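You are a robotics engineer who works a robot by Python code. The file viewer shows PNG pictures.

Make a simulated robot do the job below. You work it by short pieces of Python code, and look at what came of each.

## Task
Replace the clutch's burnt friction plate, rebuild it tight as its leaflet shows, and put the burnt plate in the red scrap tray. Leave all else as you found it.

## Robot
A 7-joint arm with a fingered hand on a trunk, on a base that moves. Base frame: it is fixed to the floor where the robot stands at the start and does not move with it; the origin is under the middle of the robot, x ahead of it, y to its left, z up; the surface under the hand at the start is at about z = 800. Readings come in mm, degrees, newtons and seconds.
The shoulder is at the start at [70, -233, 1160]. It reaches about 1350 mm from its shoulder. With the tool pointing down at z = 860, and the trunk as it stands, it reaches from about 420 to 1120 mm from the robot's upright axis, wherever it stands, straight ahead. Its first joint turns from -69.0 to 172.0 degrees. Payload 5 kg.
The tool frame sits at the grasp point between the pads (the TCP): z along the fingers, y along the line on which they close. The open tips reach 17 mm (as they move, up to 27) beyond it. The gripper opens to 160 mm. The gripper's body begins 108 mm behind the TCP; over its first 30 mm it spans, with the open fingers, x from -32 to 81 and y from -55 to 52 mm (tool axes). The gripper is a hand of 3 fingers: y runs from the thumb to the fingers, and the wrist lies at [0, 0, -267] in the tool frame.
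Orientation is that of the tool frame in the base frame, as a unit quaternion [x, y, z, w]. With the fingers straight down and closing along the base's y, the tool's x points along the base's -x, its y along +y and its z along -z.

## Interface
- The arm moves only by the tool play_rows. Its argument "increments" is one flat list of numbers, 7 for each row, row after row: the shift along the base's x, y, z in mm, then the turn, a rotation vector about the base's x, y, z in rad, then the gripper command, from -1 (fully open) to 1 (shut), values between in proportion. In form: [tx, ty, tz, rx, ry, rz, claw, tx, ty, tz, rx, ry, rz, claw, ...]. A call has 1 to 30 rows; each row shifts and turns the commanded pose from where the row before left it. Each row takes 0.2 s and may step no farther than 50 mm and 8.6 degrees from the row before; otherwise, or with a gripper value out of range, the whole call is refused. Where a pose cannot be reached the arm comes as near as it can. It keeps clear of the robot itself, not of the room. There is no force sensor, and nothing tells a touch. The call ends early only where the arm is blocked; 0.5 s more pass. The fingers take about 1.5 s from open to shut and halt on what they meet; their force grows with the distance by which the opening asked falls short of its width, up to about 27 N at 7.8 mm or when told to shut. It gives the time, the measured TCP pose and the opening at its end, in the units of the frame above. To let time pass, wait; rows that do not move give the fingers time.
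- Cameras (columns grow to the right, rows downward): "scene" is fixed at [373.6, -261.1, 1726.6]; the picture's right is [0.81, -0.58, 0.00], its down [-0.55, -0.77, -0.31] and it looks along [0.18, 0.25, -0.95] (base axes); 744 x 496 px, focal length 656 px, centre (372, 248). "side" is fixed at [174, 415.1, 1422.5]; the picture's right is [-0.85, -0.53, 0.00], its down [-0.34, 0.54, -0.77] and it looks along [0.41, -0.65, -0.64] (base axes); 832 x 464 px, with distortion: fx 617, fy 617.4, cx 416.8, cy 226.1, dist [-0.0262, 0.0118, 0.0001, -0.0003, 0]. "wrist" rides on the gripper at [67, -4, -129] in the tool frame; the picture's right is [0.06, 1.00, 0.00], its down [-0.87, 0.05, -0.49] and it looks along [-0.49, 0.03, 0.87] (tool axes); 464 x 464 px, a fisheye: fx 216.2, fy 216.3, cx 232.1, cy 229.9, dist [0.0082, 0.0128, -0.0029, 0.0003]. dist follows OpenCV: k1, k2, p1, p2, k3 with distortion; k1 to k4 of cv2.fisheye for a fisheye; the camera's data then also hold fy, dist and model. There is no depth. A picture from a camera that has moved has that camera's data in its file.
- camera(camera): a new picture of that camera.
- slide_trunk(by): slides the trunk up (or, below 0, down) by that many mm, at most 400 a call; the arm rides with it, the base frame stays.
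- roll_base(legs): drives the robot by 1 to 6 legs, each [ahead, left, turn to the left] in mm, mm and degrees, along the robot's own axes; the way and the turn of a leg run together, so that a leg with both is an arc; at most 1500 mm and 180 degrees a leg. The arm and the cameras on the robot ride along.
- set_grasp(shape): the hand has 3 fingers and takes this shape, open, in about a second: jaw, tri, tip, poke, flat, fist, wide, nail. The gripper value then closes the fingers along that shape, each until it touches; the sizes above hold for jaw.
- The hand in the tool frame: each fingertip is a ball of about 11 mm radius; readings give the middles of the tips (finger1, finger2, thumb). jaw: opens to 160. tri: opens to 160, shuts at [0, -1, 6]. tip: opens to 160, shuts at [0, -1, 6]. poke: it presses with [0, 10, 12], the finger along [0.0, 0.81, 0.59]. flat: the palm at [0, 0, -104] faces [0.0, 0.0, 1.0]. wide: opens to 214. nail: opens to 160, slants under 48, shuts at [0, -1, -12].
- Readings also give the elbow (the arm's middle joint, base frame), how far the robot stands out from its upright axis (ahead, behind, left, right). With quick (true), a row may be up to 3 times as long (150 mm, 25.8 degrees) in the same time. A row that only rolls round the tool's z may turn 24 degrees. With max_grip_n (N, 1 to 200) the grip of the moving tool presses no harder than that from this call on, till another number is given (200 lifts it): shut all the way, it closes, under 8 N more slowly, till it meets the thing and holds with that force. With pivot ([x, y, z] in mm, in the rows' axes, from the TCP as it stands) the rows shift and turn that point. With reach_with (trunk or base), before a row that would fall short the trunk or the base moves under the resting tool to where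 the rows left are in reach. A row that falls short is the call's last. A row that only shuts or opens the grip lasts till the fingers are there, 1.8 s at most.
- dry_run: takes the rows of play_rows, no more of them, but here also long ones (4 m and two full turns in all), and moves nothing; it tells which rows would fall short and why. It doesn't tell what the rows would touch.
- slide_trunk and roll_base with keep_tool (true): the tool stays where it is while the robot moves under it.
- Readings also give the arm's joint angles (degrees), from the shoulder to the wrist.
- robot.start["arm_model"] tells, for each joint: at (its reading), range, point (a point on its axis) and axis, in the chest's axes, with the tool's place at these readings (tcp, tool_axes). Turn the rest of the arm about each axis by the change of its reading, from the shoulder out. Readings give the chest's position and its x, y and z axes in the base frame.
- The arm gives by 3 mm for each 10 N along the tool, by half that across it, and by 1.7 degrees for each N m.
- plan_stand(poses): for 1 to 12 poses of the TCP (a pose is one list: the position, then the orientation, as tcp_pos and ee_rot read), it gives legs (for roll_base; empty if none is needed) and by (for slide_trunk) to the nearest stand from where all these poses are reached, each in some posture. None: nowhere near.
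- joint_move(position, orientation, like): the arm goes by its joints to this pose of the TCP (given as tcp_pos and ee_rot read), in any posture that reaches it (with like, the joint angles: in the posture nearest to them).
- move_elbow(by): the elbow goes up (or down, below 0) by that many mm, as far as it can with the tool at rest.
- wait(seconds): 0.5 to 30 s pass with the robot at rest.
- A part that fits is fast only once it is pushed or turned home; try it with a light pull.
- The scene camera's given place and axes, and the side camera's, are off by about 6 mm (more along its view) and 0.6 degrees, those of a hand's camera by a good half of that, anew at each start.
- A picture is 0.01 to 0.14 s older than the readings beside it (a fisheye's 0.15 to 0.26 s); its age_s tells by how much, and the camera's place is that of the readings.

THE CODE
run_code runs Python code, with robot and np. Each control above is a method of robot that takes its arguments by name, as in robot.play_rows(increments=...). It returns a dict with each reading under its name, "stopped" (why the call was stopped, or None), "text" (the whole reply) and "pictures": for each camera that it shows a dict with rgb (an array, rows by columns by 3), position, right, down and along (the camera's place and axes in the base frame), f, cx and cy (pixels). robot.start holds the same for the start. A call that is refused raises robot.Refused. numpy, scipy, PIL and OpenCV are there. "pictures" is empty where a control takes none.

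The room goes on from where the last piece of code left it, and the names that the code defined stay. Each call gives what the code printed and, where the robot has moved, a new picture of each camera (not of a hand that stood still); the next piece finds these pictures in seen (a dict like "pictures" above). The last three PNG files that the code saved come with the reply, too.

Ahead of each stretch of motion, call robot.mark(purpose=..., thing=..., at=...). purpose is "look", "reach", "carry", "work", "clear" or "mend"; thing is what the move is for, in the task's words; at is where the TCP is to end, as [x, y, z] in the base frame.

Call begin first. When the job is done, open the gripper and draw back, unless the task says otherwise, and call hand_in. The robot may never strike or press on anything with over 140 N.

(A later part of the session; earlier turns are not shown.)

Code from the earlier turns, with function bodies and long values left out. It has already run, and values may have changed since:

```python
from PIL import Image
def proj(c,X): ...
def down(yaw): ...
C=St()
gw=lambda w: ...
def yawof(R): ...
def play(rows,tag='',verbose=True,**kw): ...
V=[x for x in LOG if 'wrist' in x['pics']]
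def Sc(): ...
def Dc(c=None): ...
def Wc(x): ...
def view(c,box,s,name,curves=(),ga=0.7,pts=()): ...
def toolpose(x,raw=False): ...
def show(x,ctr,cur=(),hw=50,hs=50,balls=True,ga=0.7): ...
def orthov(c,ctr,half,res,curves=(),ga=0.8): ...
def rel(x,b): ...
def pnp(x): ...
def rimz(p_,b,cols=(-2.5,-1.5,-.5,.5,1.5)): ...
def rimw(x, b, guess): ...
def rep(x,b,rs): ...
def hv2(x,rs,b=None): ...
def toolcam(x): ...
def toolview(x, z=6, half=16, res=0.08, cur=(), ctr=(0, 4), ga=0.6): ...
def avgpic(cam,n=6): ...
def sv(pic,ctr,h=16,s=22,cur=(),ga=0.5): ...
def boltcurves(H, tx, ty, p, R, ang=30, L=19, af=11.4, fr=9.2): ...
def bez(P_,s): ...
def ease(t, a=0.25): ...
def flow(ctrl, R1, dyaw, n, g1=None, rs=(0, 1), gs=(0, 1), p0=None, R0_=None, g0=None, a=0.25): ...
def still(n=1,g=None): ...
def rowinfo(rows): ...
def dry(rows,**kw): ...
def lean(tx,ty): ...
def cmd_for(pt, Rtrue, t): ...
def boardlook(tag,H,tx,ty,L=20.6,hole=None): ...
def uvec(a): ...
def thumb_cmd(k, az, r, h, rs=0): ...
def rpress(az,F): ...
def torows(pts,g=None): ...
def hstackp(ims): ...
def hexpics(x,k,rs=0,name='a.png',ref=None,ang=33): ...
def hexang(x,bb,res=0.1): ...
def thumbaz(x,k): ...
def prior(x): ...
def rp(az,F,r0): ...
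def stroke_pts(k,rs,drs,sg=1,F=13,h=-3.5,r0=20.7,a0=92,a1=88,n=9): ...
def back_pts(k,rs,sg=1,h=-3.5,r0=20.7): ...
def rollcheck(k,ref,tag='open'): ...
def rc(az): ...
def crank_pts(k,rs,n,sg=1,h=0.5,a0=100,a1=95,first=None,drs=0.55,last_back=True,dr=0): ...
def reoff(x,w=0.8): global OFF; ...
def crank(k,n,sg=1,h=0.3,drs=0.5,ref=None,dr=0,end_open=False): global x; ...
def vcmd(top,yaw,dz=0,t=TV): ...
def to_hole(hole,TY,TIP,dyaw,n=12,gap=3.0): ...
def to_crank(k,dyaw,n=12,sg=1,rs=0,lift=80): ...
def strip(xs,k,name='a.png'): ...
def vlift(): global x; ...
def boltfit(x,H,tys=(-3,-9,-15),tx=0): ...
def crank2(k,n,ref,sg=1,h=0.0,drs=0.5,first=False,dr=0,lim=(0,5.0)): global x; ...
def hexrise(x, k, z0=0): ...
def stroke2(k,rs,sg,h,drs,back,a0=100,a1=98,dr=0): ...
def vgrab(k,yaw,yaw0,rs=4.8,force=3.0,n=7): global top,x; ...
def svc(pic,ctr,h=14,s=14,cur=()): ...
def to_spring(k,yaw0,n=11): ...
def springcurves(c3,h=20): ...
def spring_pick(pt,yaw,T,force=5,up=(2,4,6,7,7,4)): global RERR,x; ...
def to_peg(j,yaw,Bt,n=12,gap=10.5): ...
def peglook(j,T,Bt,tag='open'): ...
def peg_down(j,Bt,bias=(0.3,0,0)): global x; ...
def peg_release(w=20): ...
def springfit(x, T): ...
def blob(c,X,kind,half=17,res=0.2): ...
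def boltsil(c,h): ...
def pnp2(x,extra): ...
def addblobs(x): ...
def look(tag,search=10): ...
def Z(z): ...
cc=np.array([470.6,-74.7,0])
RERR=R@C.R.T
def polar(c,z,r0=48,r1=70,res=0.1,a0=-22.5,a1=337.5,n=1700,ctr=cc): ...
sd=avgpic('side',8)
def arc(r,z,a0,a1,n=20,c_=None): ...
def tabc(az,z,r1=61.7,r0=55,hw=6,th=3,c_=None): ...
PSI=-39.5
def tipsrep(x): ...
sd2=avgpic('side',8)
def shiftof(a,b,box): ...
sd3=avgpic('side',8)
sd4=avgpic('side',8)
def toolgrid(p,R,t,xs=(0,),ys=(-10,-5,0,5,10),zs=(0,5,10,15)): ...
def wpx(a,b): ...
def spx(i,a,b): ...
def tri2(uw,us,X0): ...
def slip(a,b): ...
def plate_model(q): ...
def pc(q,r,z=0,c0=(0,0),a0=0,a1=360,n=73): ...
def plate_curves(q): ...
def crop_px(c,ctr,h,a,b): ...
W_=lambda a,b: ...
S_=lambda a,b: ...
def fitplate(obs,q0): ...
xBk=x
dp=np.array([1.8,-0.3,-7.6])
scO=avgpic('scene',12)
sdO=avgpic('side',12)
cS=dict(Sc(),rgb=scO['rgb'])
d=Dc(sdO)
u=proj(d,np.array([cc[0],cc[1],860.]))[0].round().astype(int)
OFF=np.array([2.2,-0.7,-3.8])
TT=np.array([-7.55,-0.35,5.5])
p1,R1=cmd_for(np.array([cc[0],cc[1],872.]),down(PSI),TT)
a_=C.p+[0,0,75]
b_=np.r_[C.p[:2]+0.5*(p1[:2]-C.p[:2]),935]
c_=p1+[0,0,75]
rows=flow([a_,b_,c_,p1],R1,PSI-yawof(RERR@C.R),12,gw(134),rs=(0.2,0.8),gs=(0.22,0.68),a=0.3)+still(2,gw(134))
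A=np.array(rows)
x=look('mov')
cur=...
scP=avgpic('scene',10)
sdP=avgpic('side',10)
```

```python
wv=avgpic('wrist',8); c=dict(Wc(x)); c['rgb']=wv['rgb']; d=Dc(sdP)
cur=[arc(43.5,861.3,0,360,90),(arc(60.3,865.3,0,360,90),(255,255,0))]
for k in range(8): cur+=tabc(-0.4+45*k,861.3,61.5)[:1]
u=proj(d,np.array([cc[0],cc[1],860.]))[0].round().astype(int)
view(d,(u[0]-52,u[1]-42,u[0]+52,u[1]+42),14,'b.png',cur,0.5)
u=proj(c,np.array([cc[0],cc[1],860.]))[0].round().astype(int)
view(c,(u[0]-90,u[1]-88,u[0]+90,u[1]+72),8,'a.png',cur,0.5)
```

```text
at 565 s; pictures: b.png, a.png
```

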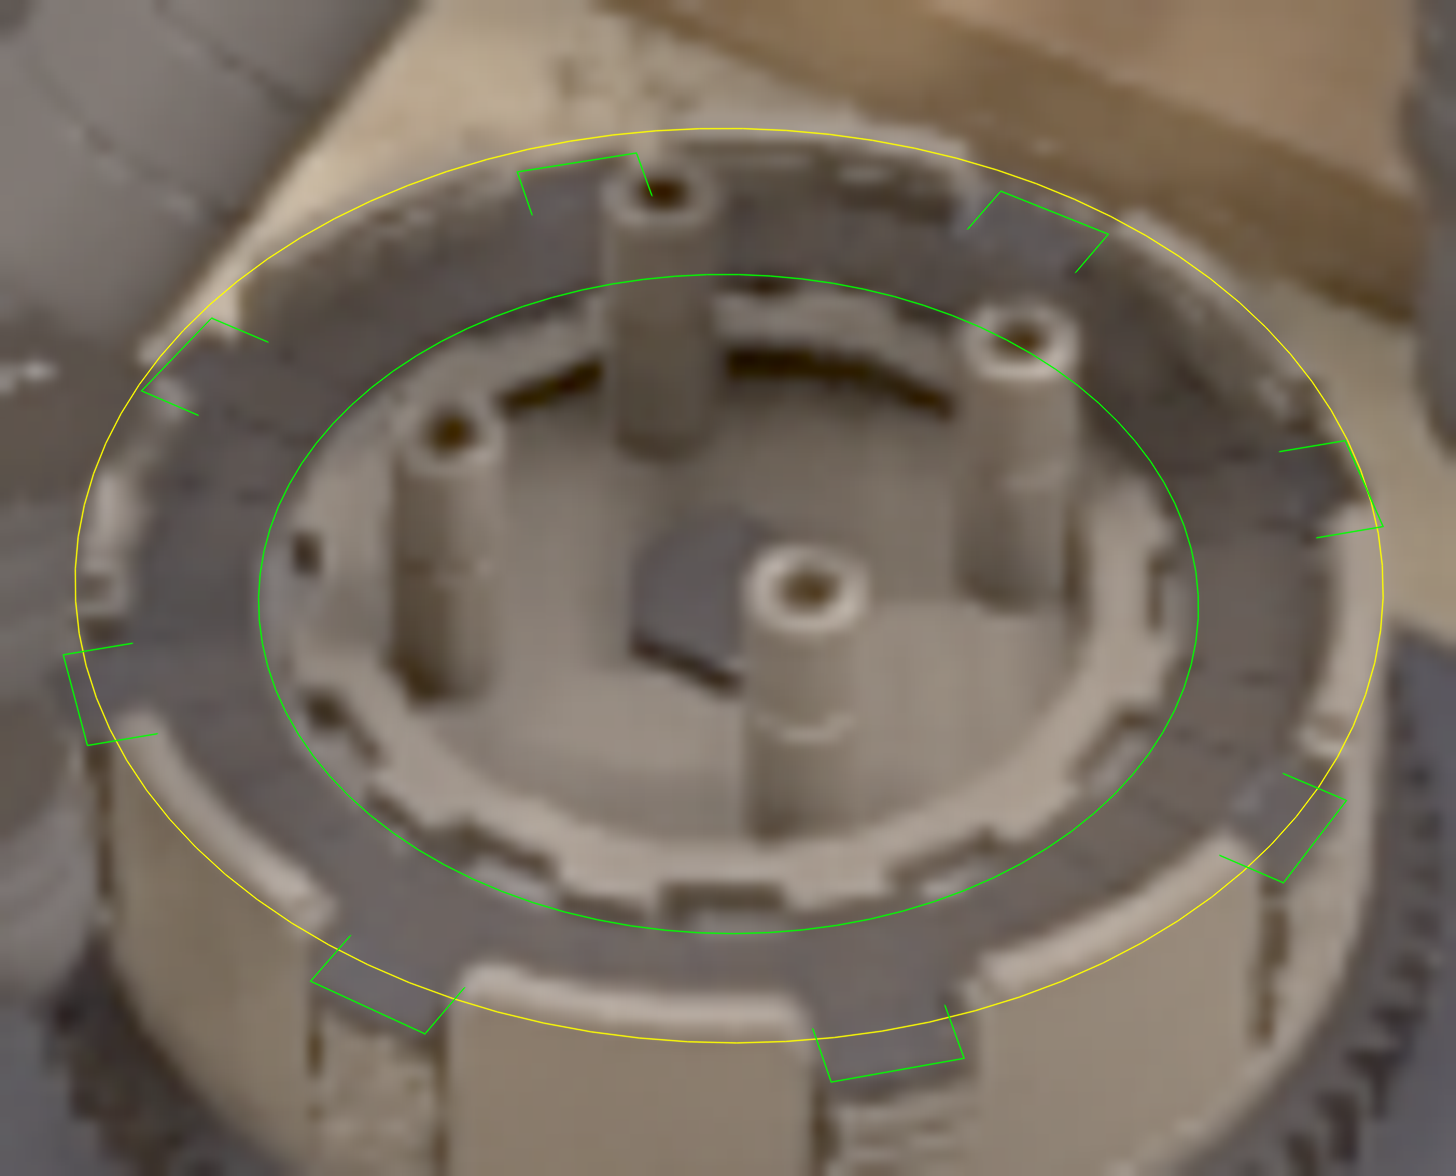

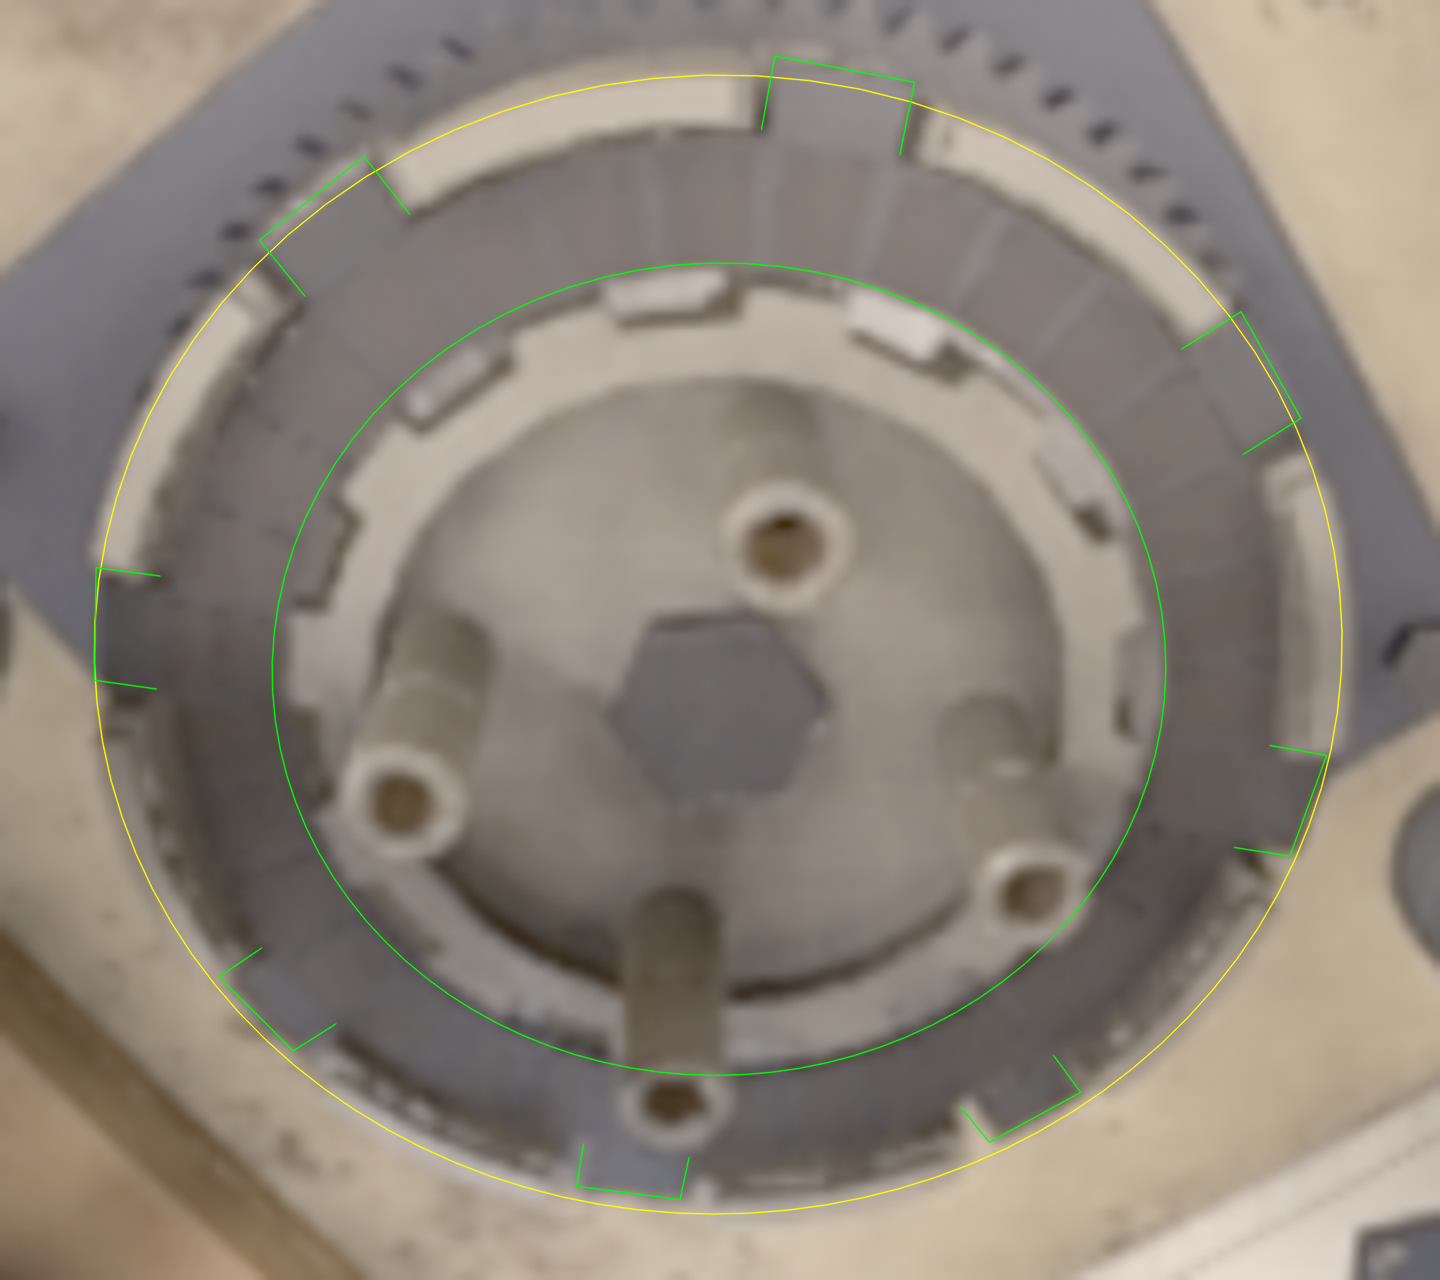

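```python
reoff(x); OFF[2]=-3.5
TT=np.array([-7.55,-0.35,5.4])
p1,R1=cmd_for(np.array([cc[0],cc[1],859.9]),down(PSI-0.5),TT)
robot.mark(purpose='reach',thing='burnt friction plate',at=[float(v) for v in p1+OFF])
e=play(flow([p1],R1,0,3,gw(126))+still(2,gw(126)),'ringdown')
x=look('open'); tipsrep(x); reoff(x)
p,R=toolpose(x); b=rel(x,np.array([cc[0],cc[1],859.9])); print(b.round(2),(p+R@np.array([-15,69,5.8]))[2].round(2),(p+R@np.array([0,-71,4.9]))[2].round(2))
ok=abs(b[2]-5.4)<0.6 and abs(b[0]+7.55)<1.0 and abs(b[1]+0.35)<1.2
print(ok)
if ok:
    e=play(still(1,gw(113))+still(2,gw(113)),'ringshut',max_grip_n=3)
    x=look('open'); tipsrep(x)
xS=x; sd5=avgpic('side',8)
show(x,np.array([cc[0],cc[1],862]),(),hw=130,hs=75,ga=0.55,balls=False)
```

```text
ringdown t 566.8 pos [465.6 -70.1 866.1] err [ 2.13 -0.78 -2.7 ] rerr [0.17 0.1  0.7 ] yaw -40.0 w 121.7 
   tips [[15.0, 68.6, 6.5], [-14.1, 71.2, 6.8], [0.1, -71.2, 5.7]] q [ 116.4   26.2 -117.   113.8  -67.1   15.6  125.4]
tcp [465.18 -70.13 865.64] yaw -40.0 ztool [-0.    0.01 -1.  ] OFF [ 1.71 -0.8  -3.16] tips [[15.0, 68.6, 6.5], [-14.1, 71.2, 6.8], [0.1, -71.2, 5.7]]
   f1 r 72.12 az 67.9 z 859.4
   f2 r 71.59 az 44.5 z 859.0
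   th r 71.52 az -135.7 z 859.7
[-7.12 -0.04  5.71] 859.99 860.52
True
ringshut t 568.3 pos [465.8 -70.  866.1] err [ 2.33 -0.68 -2.7 ] rerr [0.06 0.14 0.55] yaw -40.1 w 117.1 
   tips [[15.5, 67.0, 5.9], [-14.3, 69.8, 6.1], [0.1, -71.2, 5.7]] q [ 116.4   26.2 -117.   113.8  -67.    15.6  125.4]
tcp [465.14 -70.13 866.5 ] yaw -40.0 ztool [-0.    0.01 -1.  ] OFF [ 1.68 -0.8  -2.3 ] tips [[15.5, 67.0, 5.9], [-14.3, 69.8, 6.1], [0.1, -71.2, 5.7]]
   f1 r 70.74 az 68.6 z 860.9
   f2 r 70.18 az 44.1 z 860.6
   th r 71.55 az -135.8 z 860.5
at 568 s; pictures: scene, wrist, side, a.png, b.png
```

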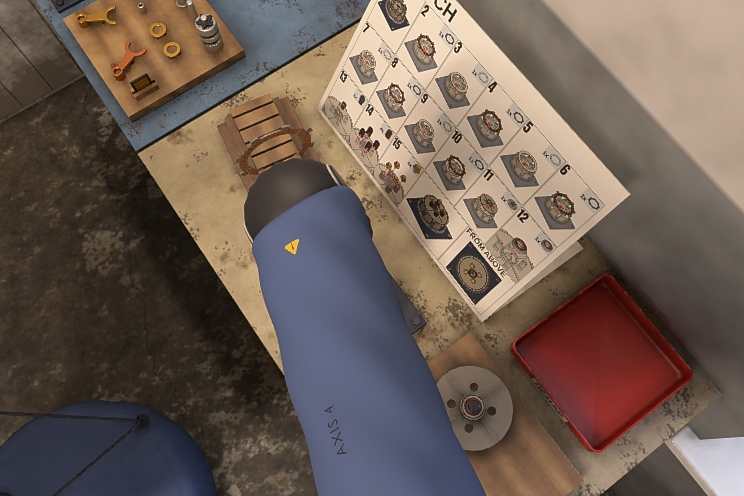

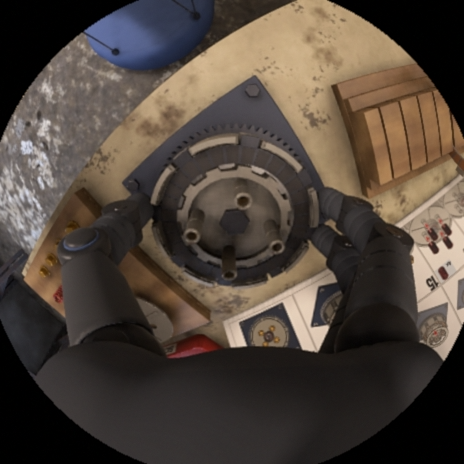

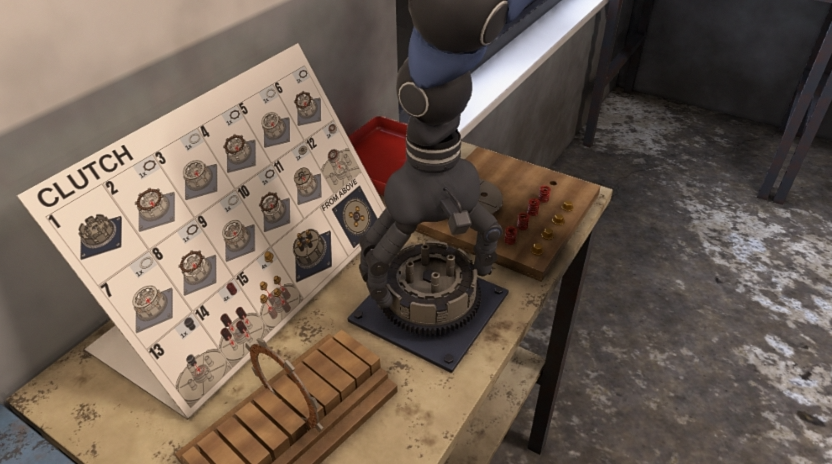

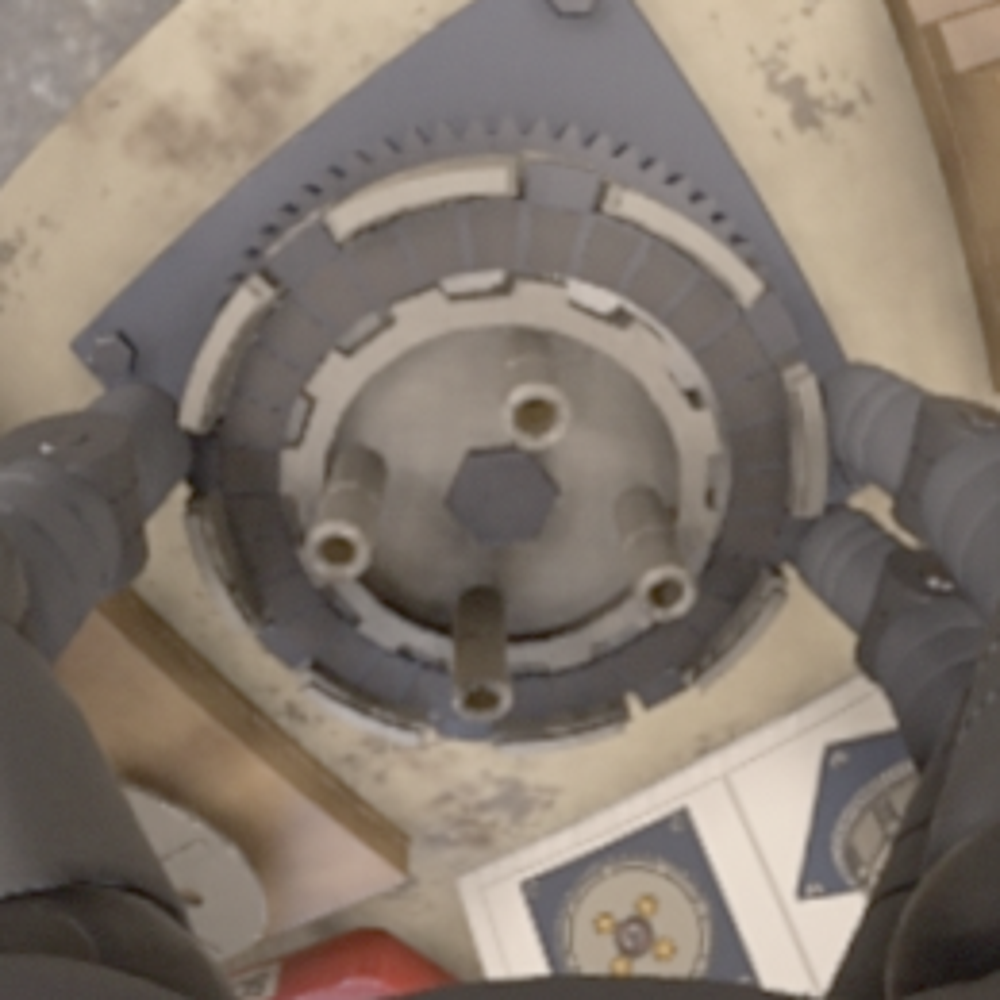

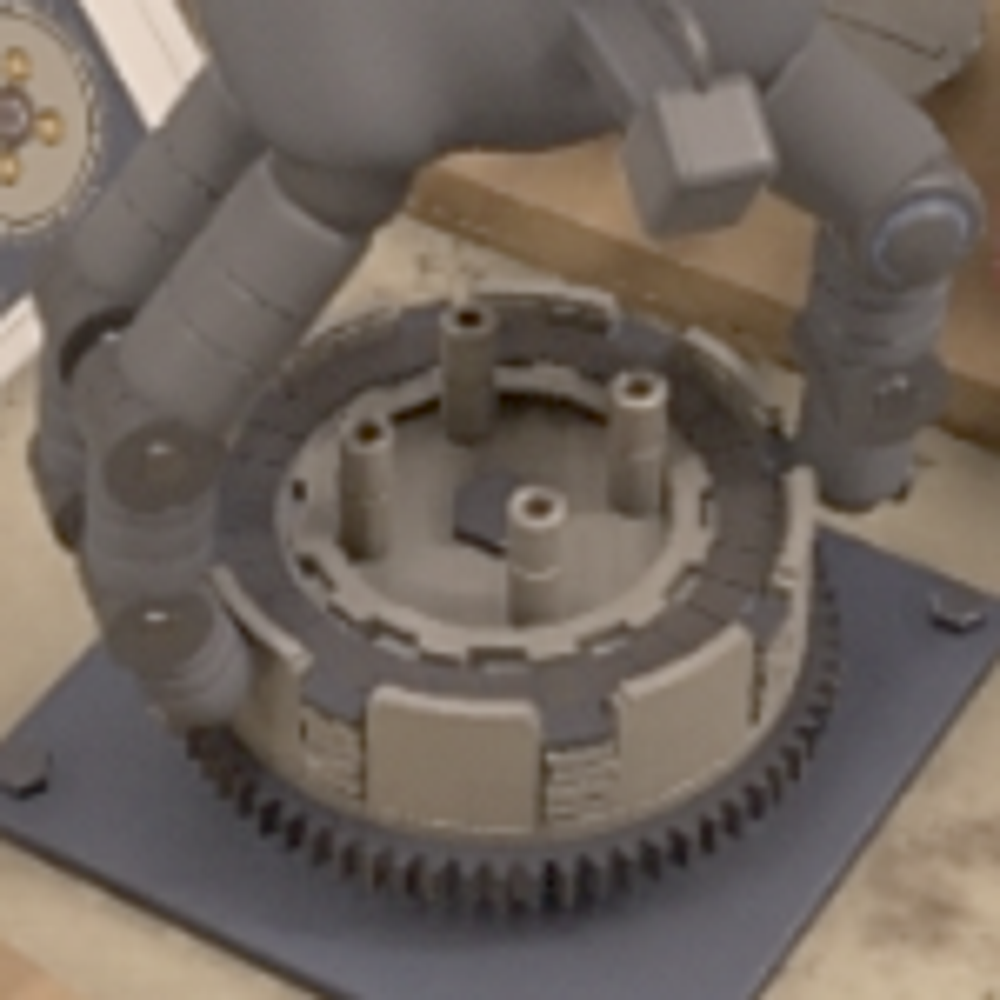

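```python
robot.mark(purpose='carry',thing='burnt friction plate',at=[float(v) for v in C.p+OFF+[0,0,5]])
e=play(torows([C.p+[0,0,2],C.p+[0,0,4.5]])+still(2),'ringlift')
x=look('open'); tipsrep(x); xL=x; sd6=avgpic('side',8)
ims=[]
for az in (89.6,134.6,179.6,224.6):
    ctr=np.array([cc[0],cc[1],860.])+60*uvec(az)
    ims.append(np.vstack([sv(sd5,ctr,14,14,(),0.6),sv(sd6,ctr,14,14,(),0.6)]))
Image.fromarray(np.hstack(ims)).save('c.png')
show(x,np.array([cc[0],cc[1],862]),(),hw=130,hs=75,ga=0.55,balls=False)
```

```text
ringlift t 569.7 pos [465.5 -69.9 874.2] err [ 2.03 -0.58  0.9 ] rerr [-0.26  0.26  0.7 ] yaw -40.0 w 110.2 
   tips [[14.8, 65.6, 6.3], [-15.4, 66.4, 6.1], [0.1, -67.5, 4.7]] q [ 117.4   25.7 -117.4  113.6  -67.    16.6  125.5]
tcp [465.6  -69.25 873.99] yaw -40.1 ztool [-0.  0. -1.] OFF [2.13 0.08 0.69] tips [[14.8, 65.6, 6.3], [-15.4, 66.4, 6.1], [0.1, -67.5, 4.7]]
   f1 r 70.13 az 68.3 z 867.6
   f2 r 67.82 az 43.1 z 867.8
   th r 66.97 az -136.5 z 869.4
at 570 s; pictures: scene, wrist, side, c.png, a.png, b.png
```

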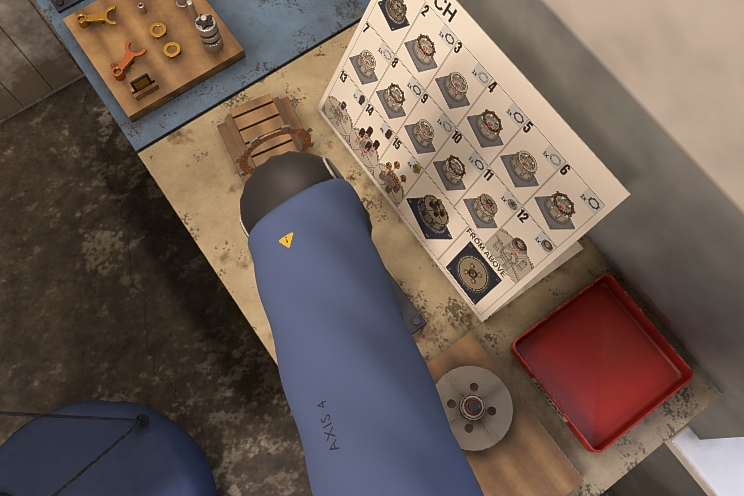

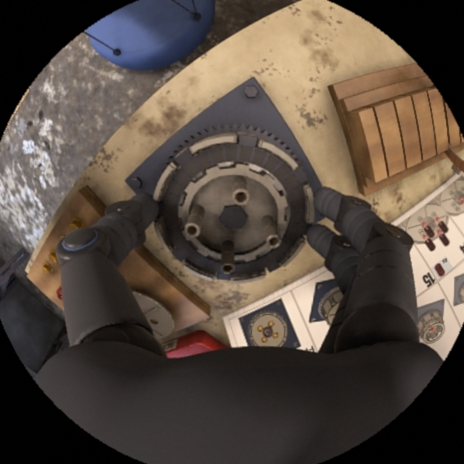

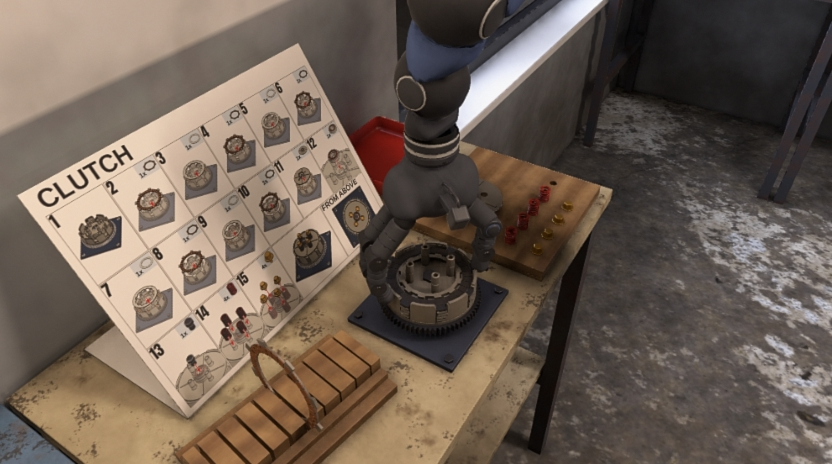

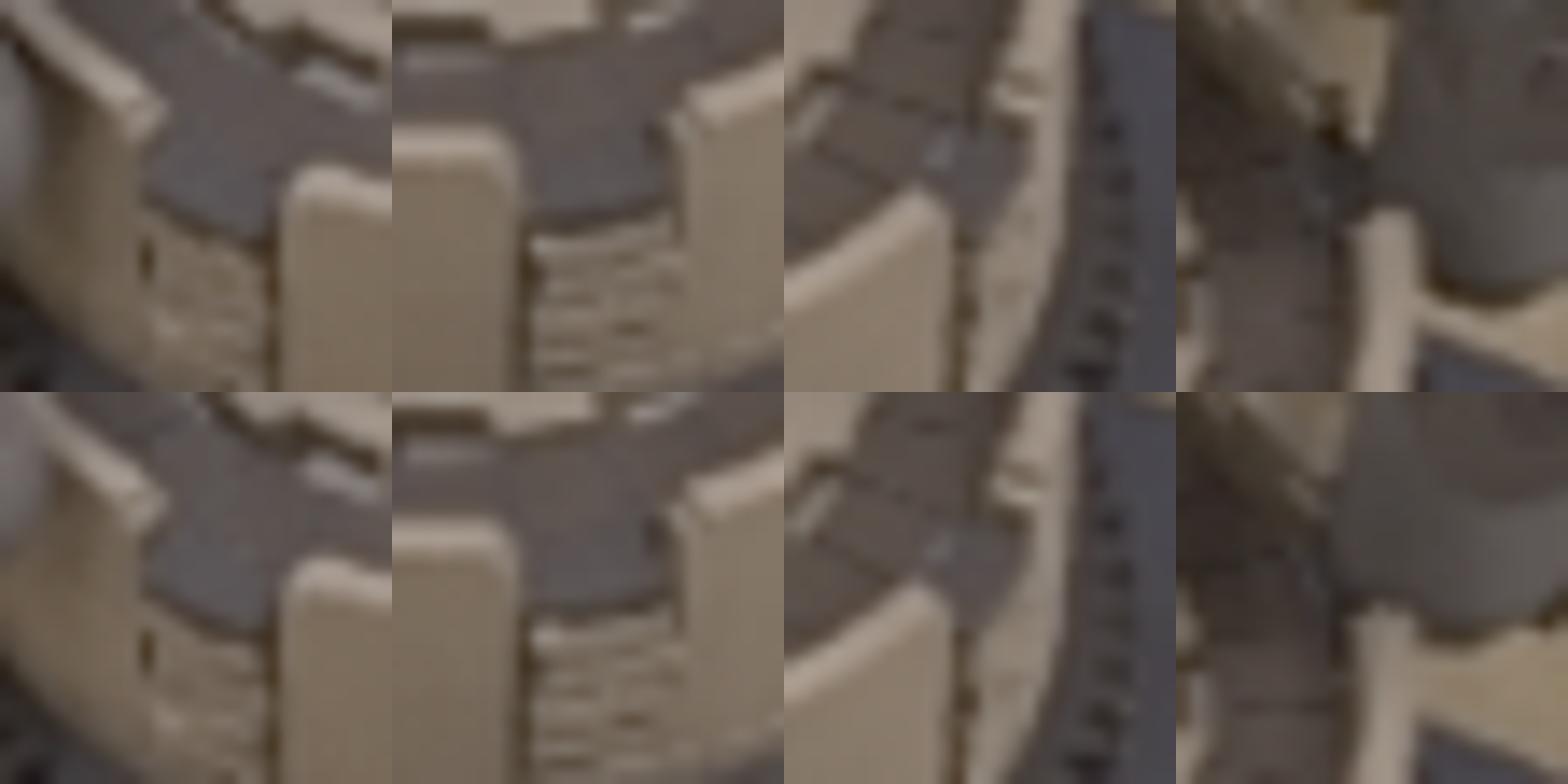

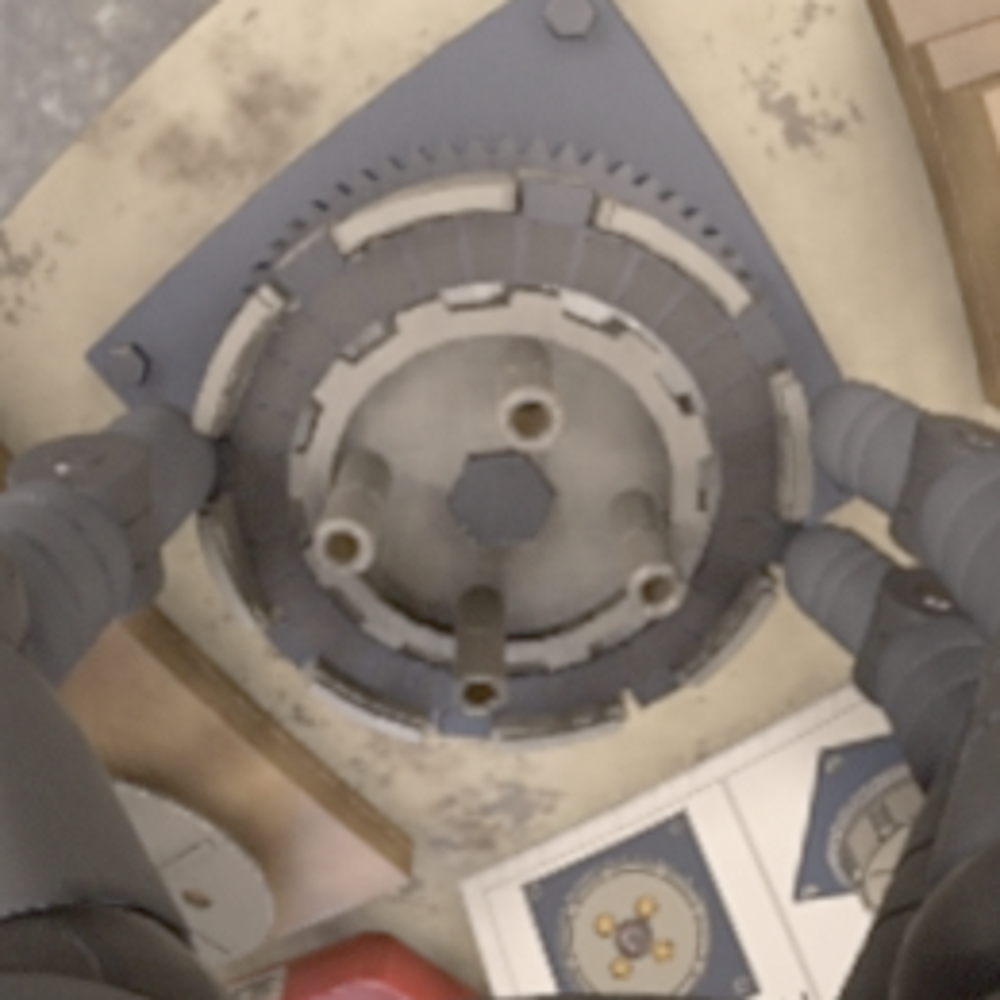

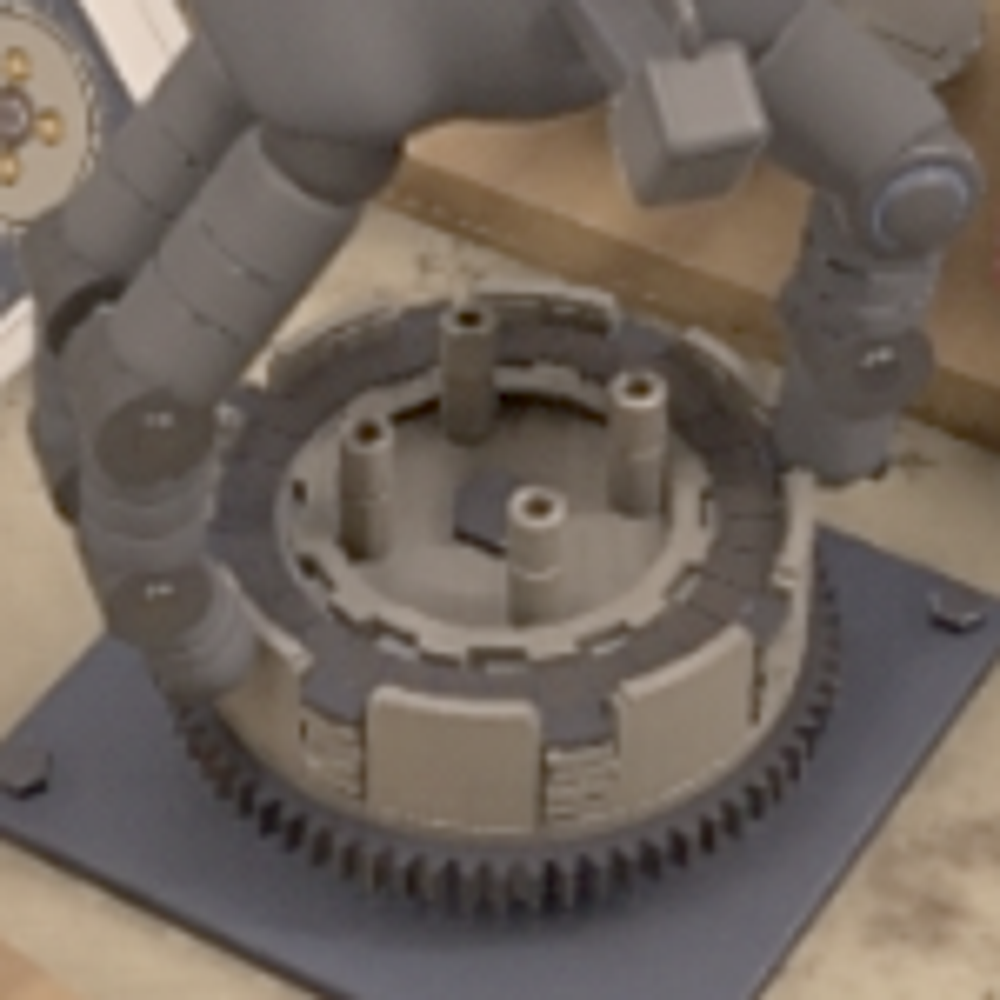

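```python
d=Dc(sd6)
def norm(im):
    a=im.astype(np.float32); return a
def cropn(pic,box,s=16):
    im=pic['rgb'][box[1]:box[3],box[0]:box[2]].astype(np.float32); im=im/np.median(im)*110
    return np.array(Image.fromarray(np.clip(im,0,255).astype(np.uint8)).resize(((box[2]-box[0])*s,(box[3]-box[1])*s),Image.NEAREST))
u=proj(d,np.array([cc[0],cc[1],858.])+60*uvec(134.6))[0].round().astype(int); box=(u[0]-8,u[1]-8,u[0]+8,u[1]+8)
u2=proj(d,np.array([cc[0],cc[1],858.])+60*uvec(89.6))[0].round().astype(int); box2=(u2[0]-8,u2[1]-8,u2[0]+8,u2[1]+8)
P=[sd,sd2,sd3,sd4,sdO,sd5,sd6]
Image.fromarray(np.vstack([np.hstack([cropn(p_,box,14) for p_ in P]),np.hstack([cropn(p_,box2,14) for p_ in P])])).save('a.png')
for p_ in P:
    im=p_['rgb'].astype(float); b=im[...,2]/im[...,0]
    print((b[u[1]-3,u[0]-8:u[0]+8]*100).round().astype(int),(b[u[1]-3:u[1]+4,u[0]]*100).round().astype(int))
sc6=avgpic('scene',6)
for nm,a,b in (('O-P',sdO,sdP),('P-5',sdP,sd5),('5-6',sd5,sd6)):
    print(nm,[shiftof(a['rgb'],b['rgb'],bx)[0].round(2).tolist() for bx in ((415,292,450,301),(455,262,468,285),(396,262,404,285))])
Image.fromarray(np.vstack([np.hstack([cropn(p_,(380,240,482,325),5) for p_ in (sdP,sd5,sd6)])])).save('b.png')
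```

```text
[64 71 76 72 82 87 89 90 90 90 88 87 80 70 63 70] [90 90 87 70 63 76 69]
[64 70 75 73 79 84 89 87 90 90 87 84 79 71 67 71] [90 88 85 71 72 74 67]
code173:13: RuntimeWarning: divide by zero encountered in divide
  im=p_['rgb'].astype(float); b=im[...,2]/im[...,0]
code173:13: RuntimeWarning: invalid value encountered in divide
  im=p_['rgb'].astype(float); b=im[...,2]/im[...,0]
[64 71 75 75 79 86 89 89 90 88 89 84 80 69 64 69] [90 90 87 71 65 75 69]
[63 71 75 75 79 86 89 89 90 90 89 86 79 70 64 70] [90 88 87 70 65 75 69]
[62 71 76 77 83 89 89 91 90 91 91 86 83 70 65 69] [90 90 86 68 66 75 67]
[64 70 77 76 82 89 89 89 89 89 89 89 82 71 65 71] [89 88 85 70 67 74 69]
[64 70 77 75 82 89 89 89 91 91 89 87 81 70 65 69] [91 89 84 71 69 74 68]
O-P [[0.019999999552965164, 0.009999999776482582], [-0.029999999329447746, 0.27000001072883606], [-0.05000000074505806, 0.019999999552965164]]
P-5 [[0.0, 0.019999999552965164], [0.009999999776482582, 0.03999999910593033], [-0.05000000074505806, -0.03999999910593033]]
5-6 [[0.029999999329447746, 0.009999999776482582], [-0.019999999552965164, 0.11999999731779099], [-0.019999999552965164, 0.019999999552965164]]
at 570 s; pictures: a.png, b.png
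```

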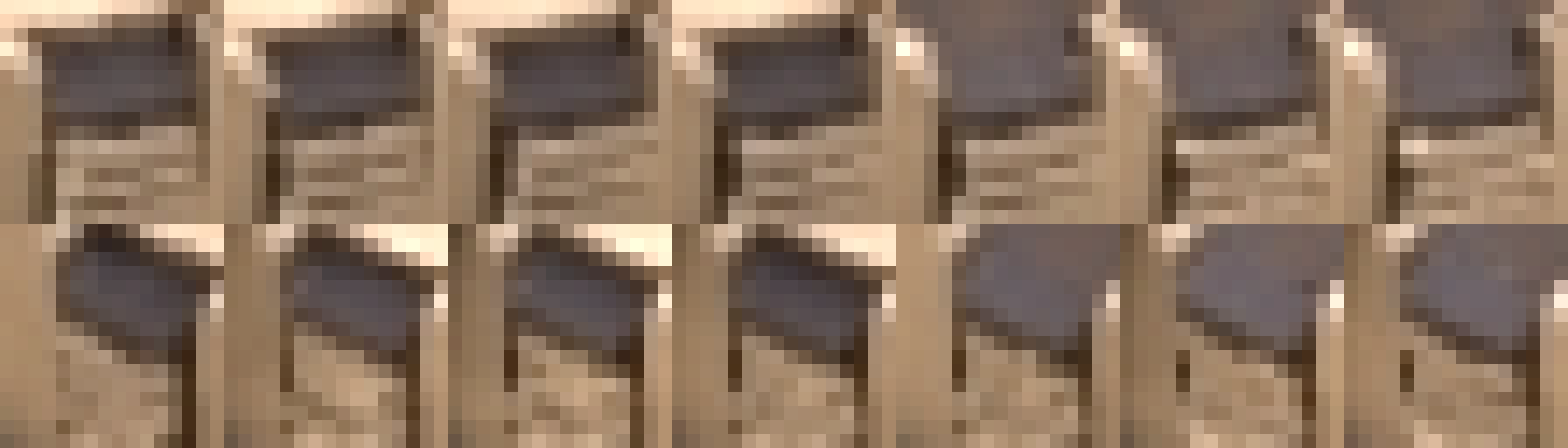

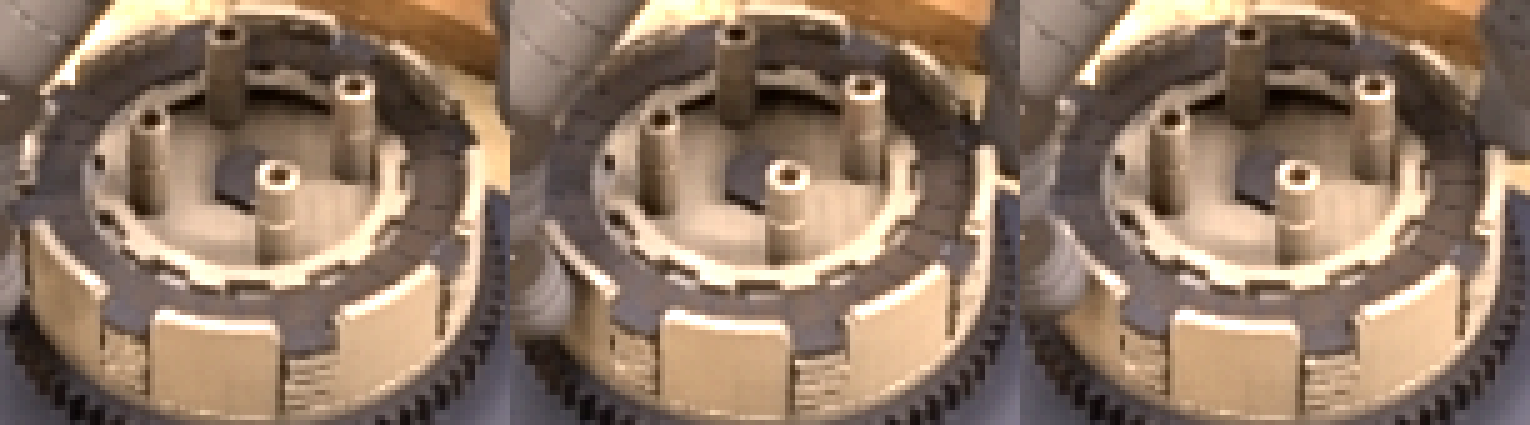

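```python
print('cuff down->shut',shiftof(V[-3]['pics']['side']['rgb'],V[-2]['pics']['side']['rgb'],(412,143,450,167))[0].round(2),V[-3]['pos'],V[-2]['pos'])
OFF=np.array([1.7,-0.7,-3.5])
p1,R1=cmd_for(np.array([cc[0],cc[1],856.6]),down(PSI-0.5),TT)
robot.mark(purpose='mend',thing='burnt friction plate',at=[float(v) for v in p1+OFF])
e=play(still(1,gw(130))+flow([p1],R1,0,2,gw(130),g0=gw(130))+still(2,gw(130)),'ringdown2')
x=look('open'); tipsrep(x); reoff(x); xD2=x
p,R=toolpose(x); b=rel(x,np.array([cc[0],cc[1],856.6])); print(b.round(2),(p+R@np.array([-15,69,5.9]))[2].round(2),(p+R@np.array([0,-71,5.1]))[2].round(2))
ok=-0.9<b[2]-5.4<0.7 and abs(b[0]+7.55)<1.0 and abs(b[1]+0.35)<1.2
print(ok)
if ok:
    e=play(still(1,gw(114))+still(2,gw(114)),'ringshut2',max_grip_n=5)
    x=look('pull'); tipsrep(x)
    print('cuff',shiftof(xD2['pics']['side']['rgb'],x['pics']['side']['rgb'],(412,145,450,169))[0].round(2))
xS=x; sd7=avgpic('side',8)
ims=[]
for az in (89.6,134.6,179.6,224.6):
    ctr=np.array([cc[0],cc[1],860.])+60*uvec(az)
    ims.append(np.vstack([sv(sd6,ctr,14,14,(),0.6),sv(sd7,ctr,14,14,(),0.6)]))
Image.fromarray(np.hstack(ims)).save('c.png')
show(x,np.array([cc[0],cc[1],862]),(),hw=130,hs=75,ga=0.55,balls=False)
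```

```text
cuff down->shut [ 0.05 -0.19] [465.6 -70.1 866.1] [465.8 -70.  866.1]
ringdown2 t 571.9 pos [464.7 -67.6 859.9] err [ 1.36  1.28 -5.6 ] rerr [-0.    0.29  0.7 ] yaw -40.0 w 126.6 
   tips [[15.5, 74.9, 6.0], [-15.0, 74.4, 6.2], [-0.5, -76.5, 4.4]] q [ 116.3   25.8 -117.7  113.8  -66.4   15.3  125.6]
tcp [464.59 -69.64 860.98] yaw -40.0 ztool [-0.  0. -1.] OFF [ 1.24 -0.76 -4.52] tips [[15.5, 74.9, 6.0], [-15.0, 74.4, 6.2], [-0.5, -76.5, 4.4]]
   f1 r 78.48 az 67.3 z 855.2
   f2 r 74.76 az 44.5 z 854.9
   th r 76.84 az -135.6 z 856.4
[-7.88 -0.02  4.36] 855.19 855.72
False
at 572 s; pictures: scene, wrist, side, c.png, a.png, b.png
```

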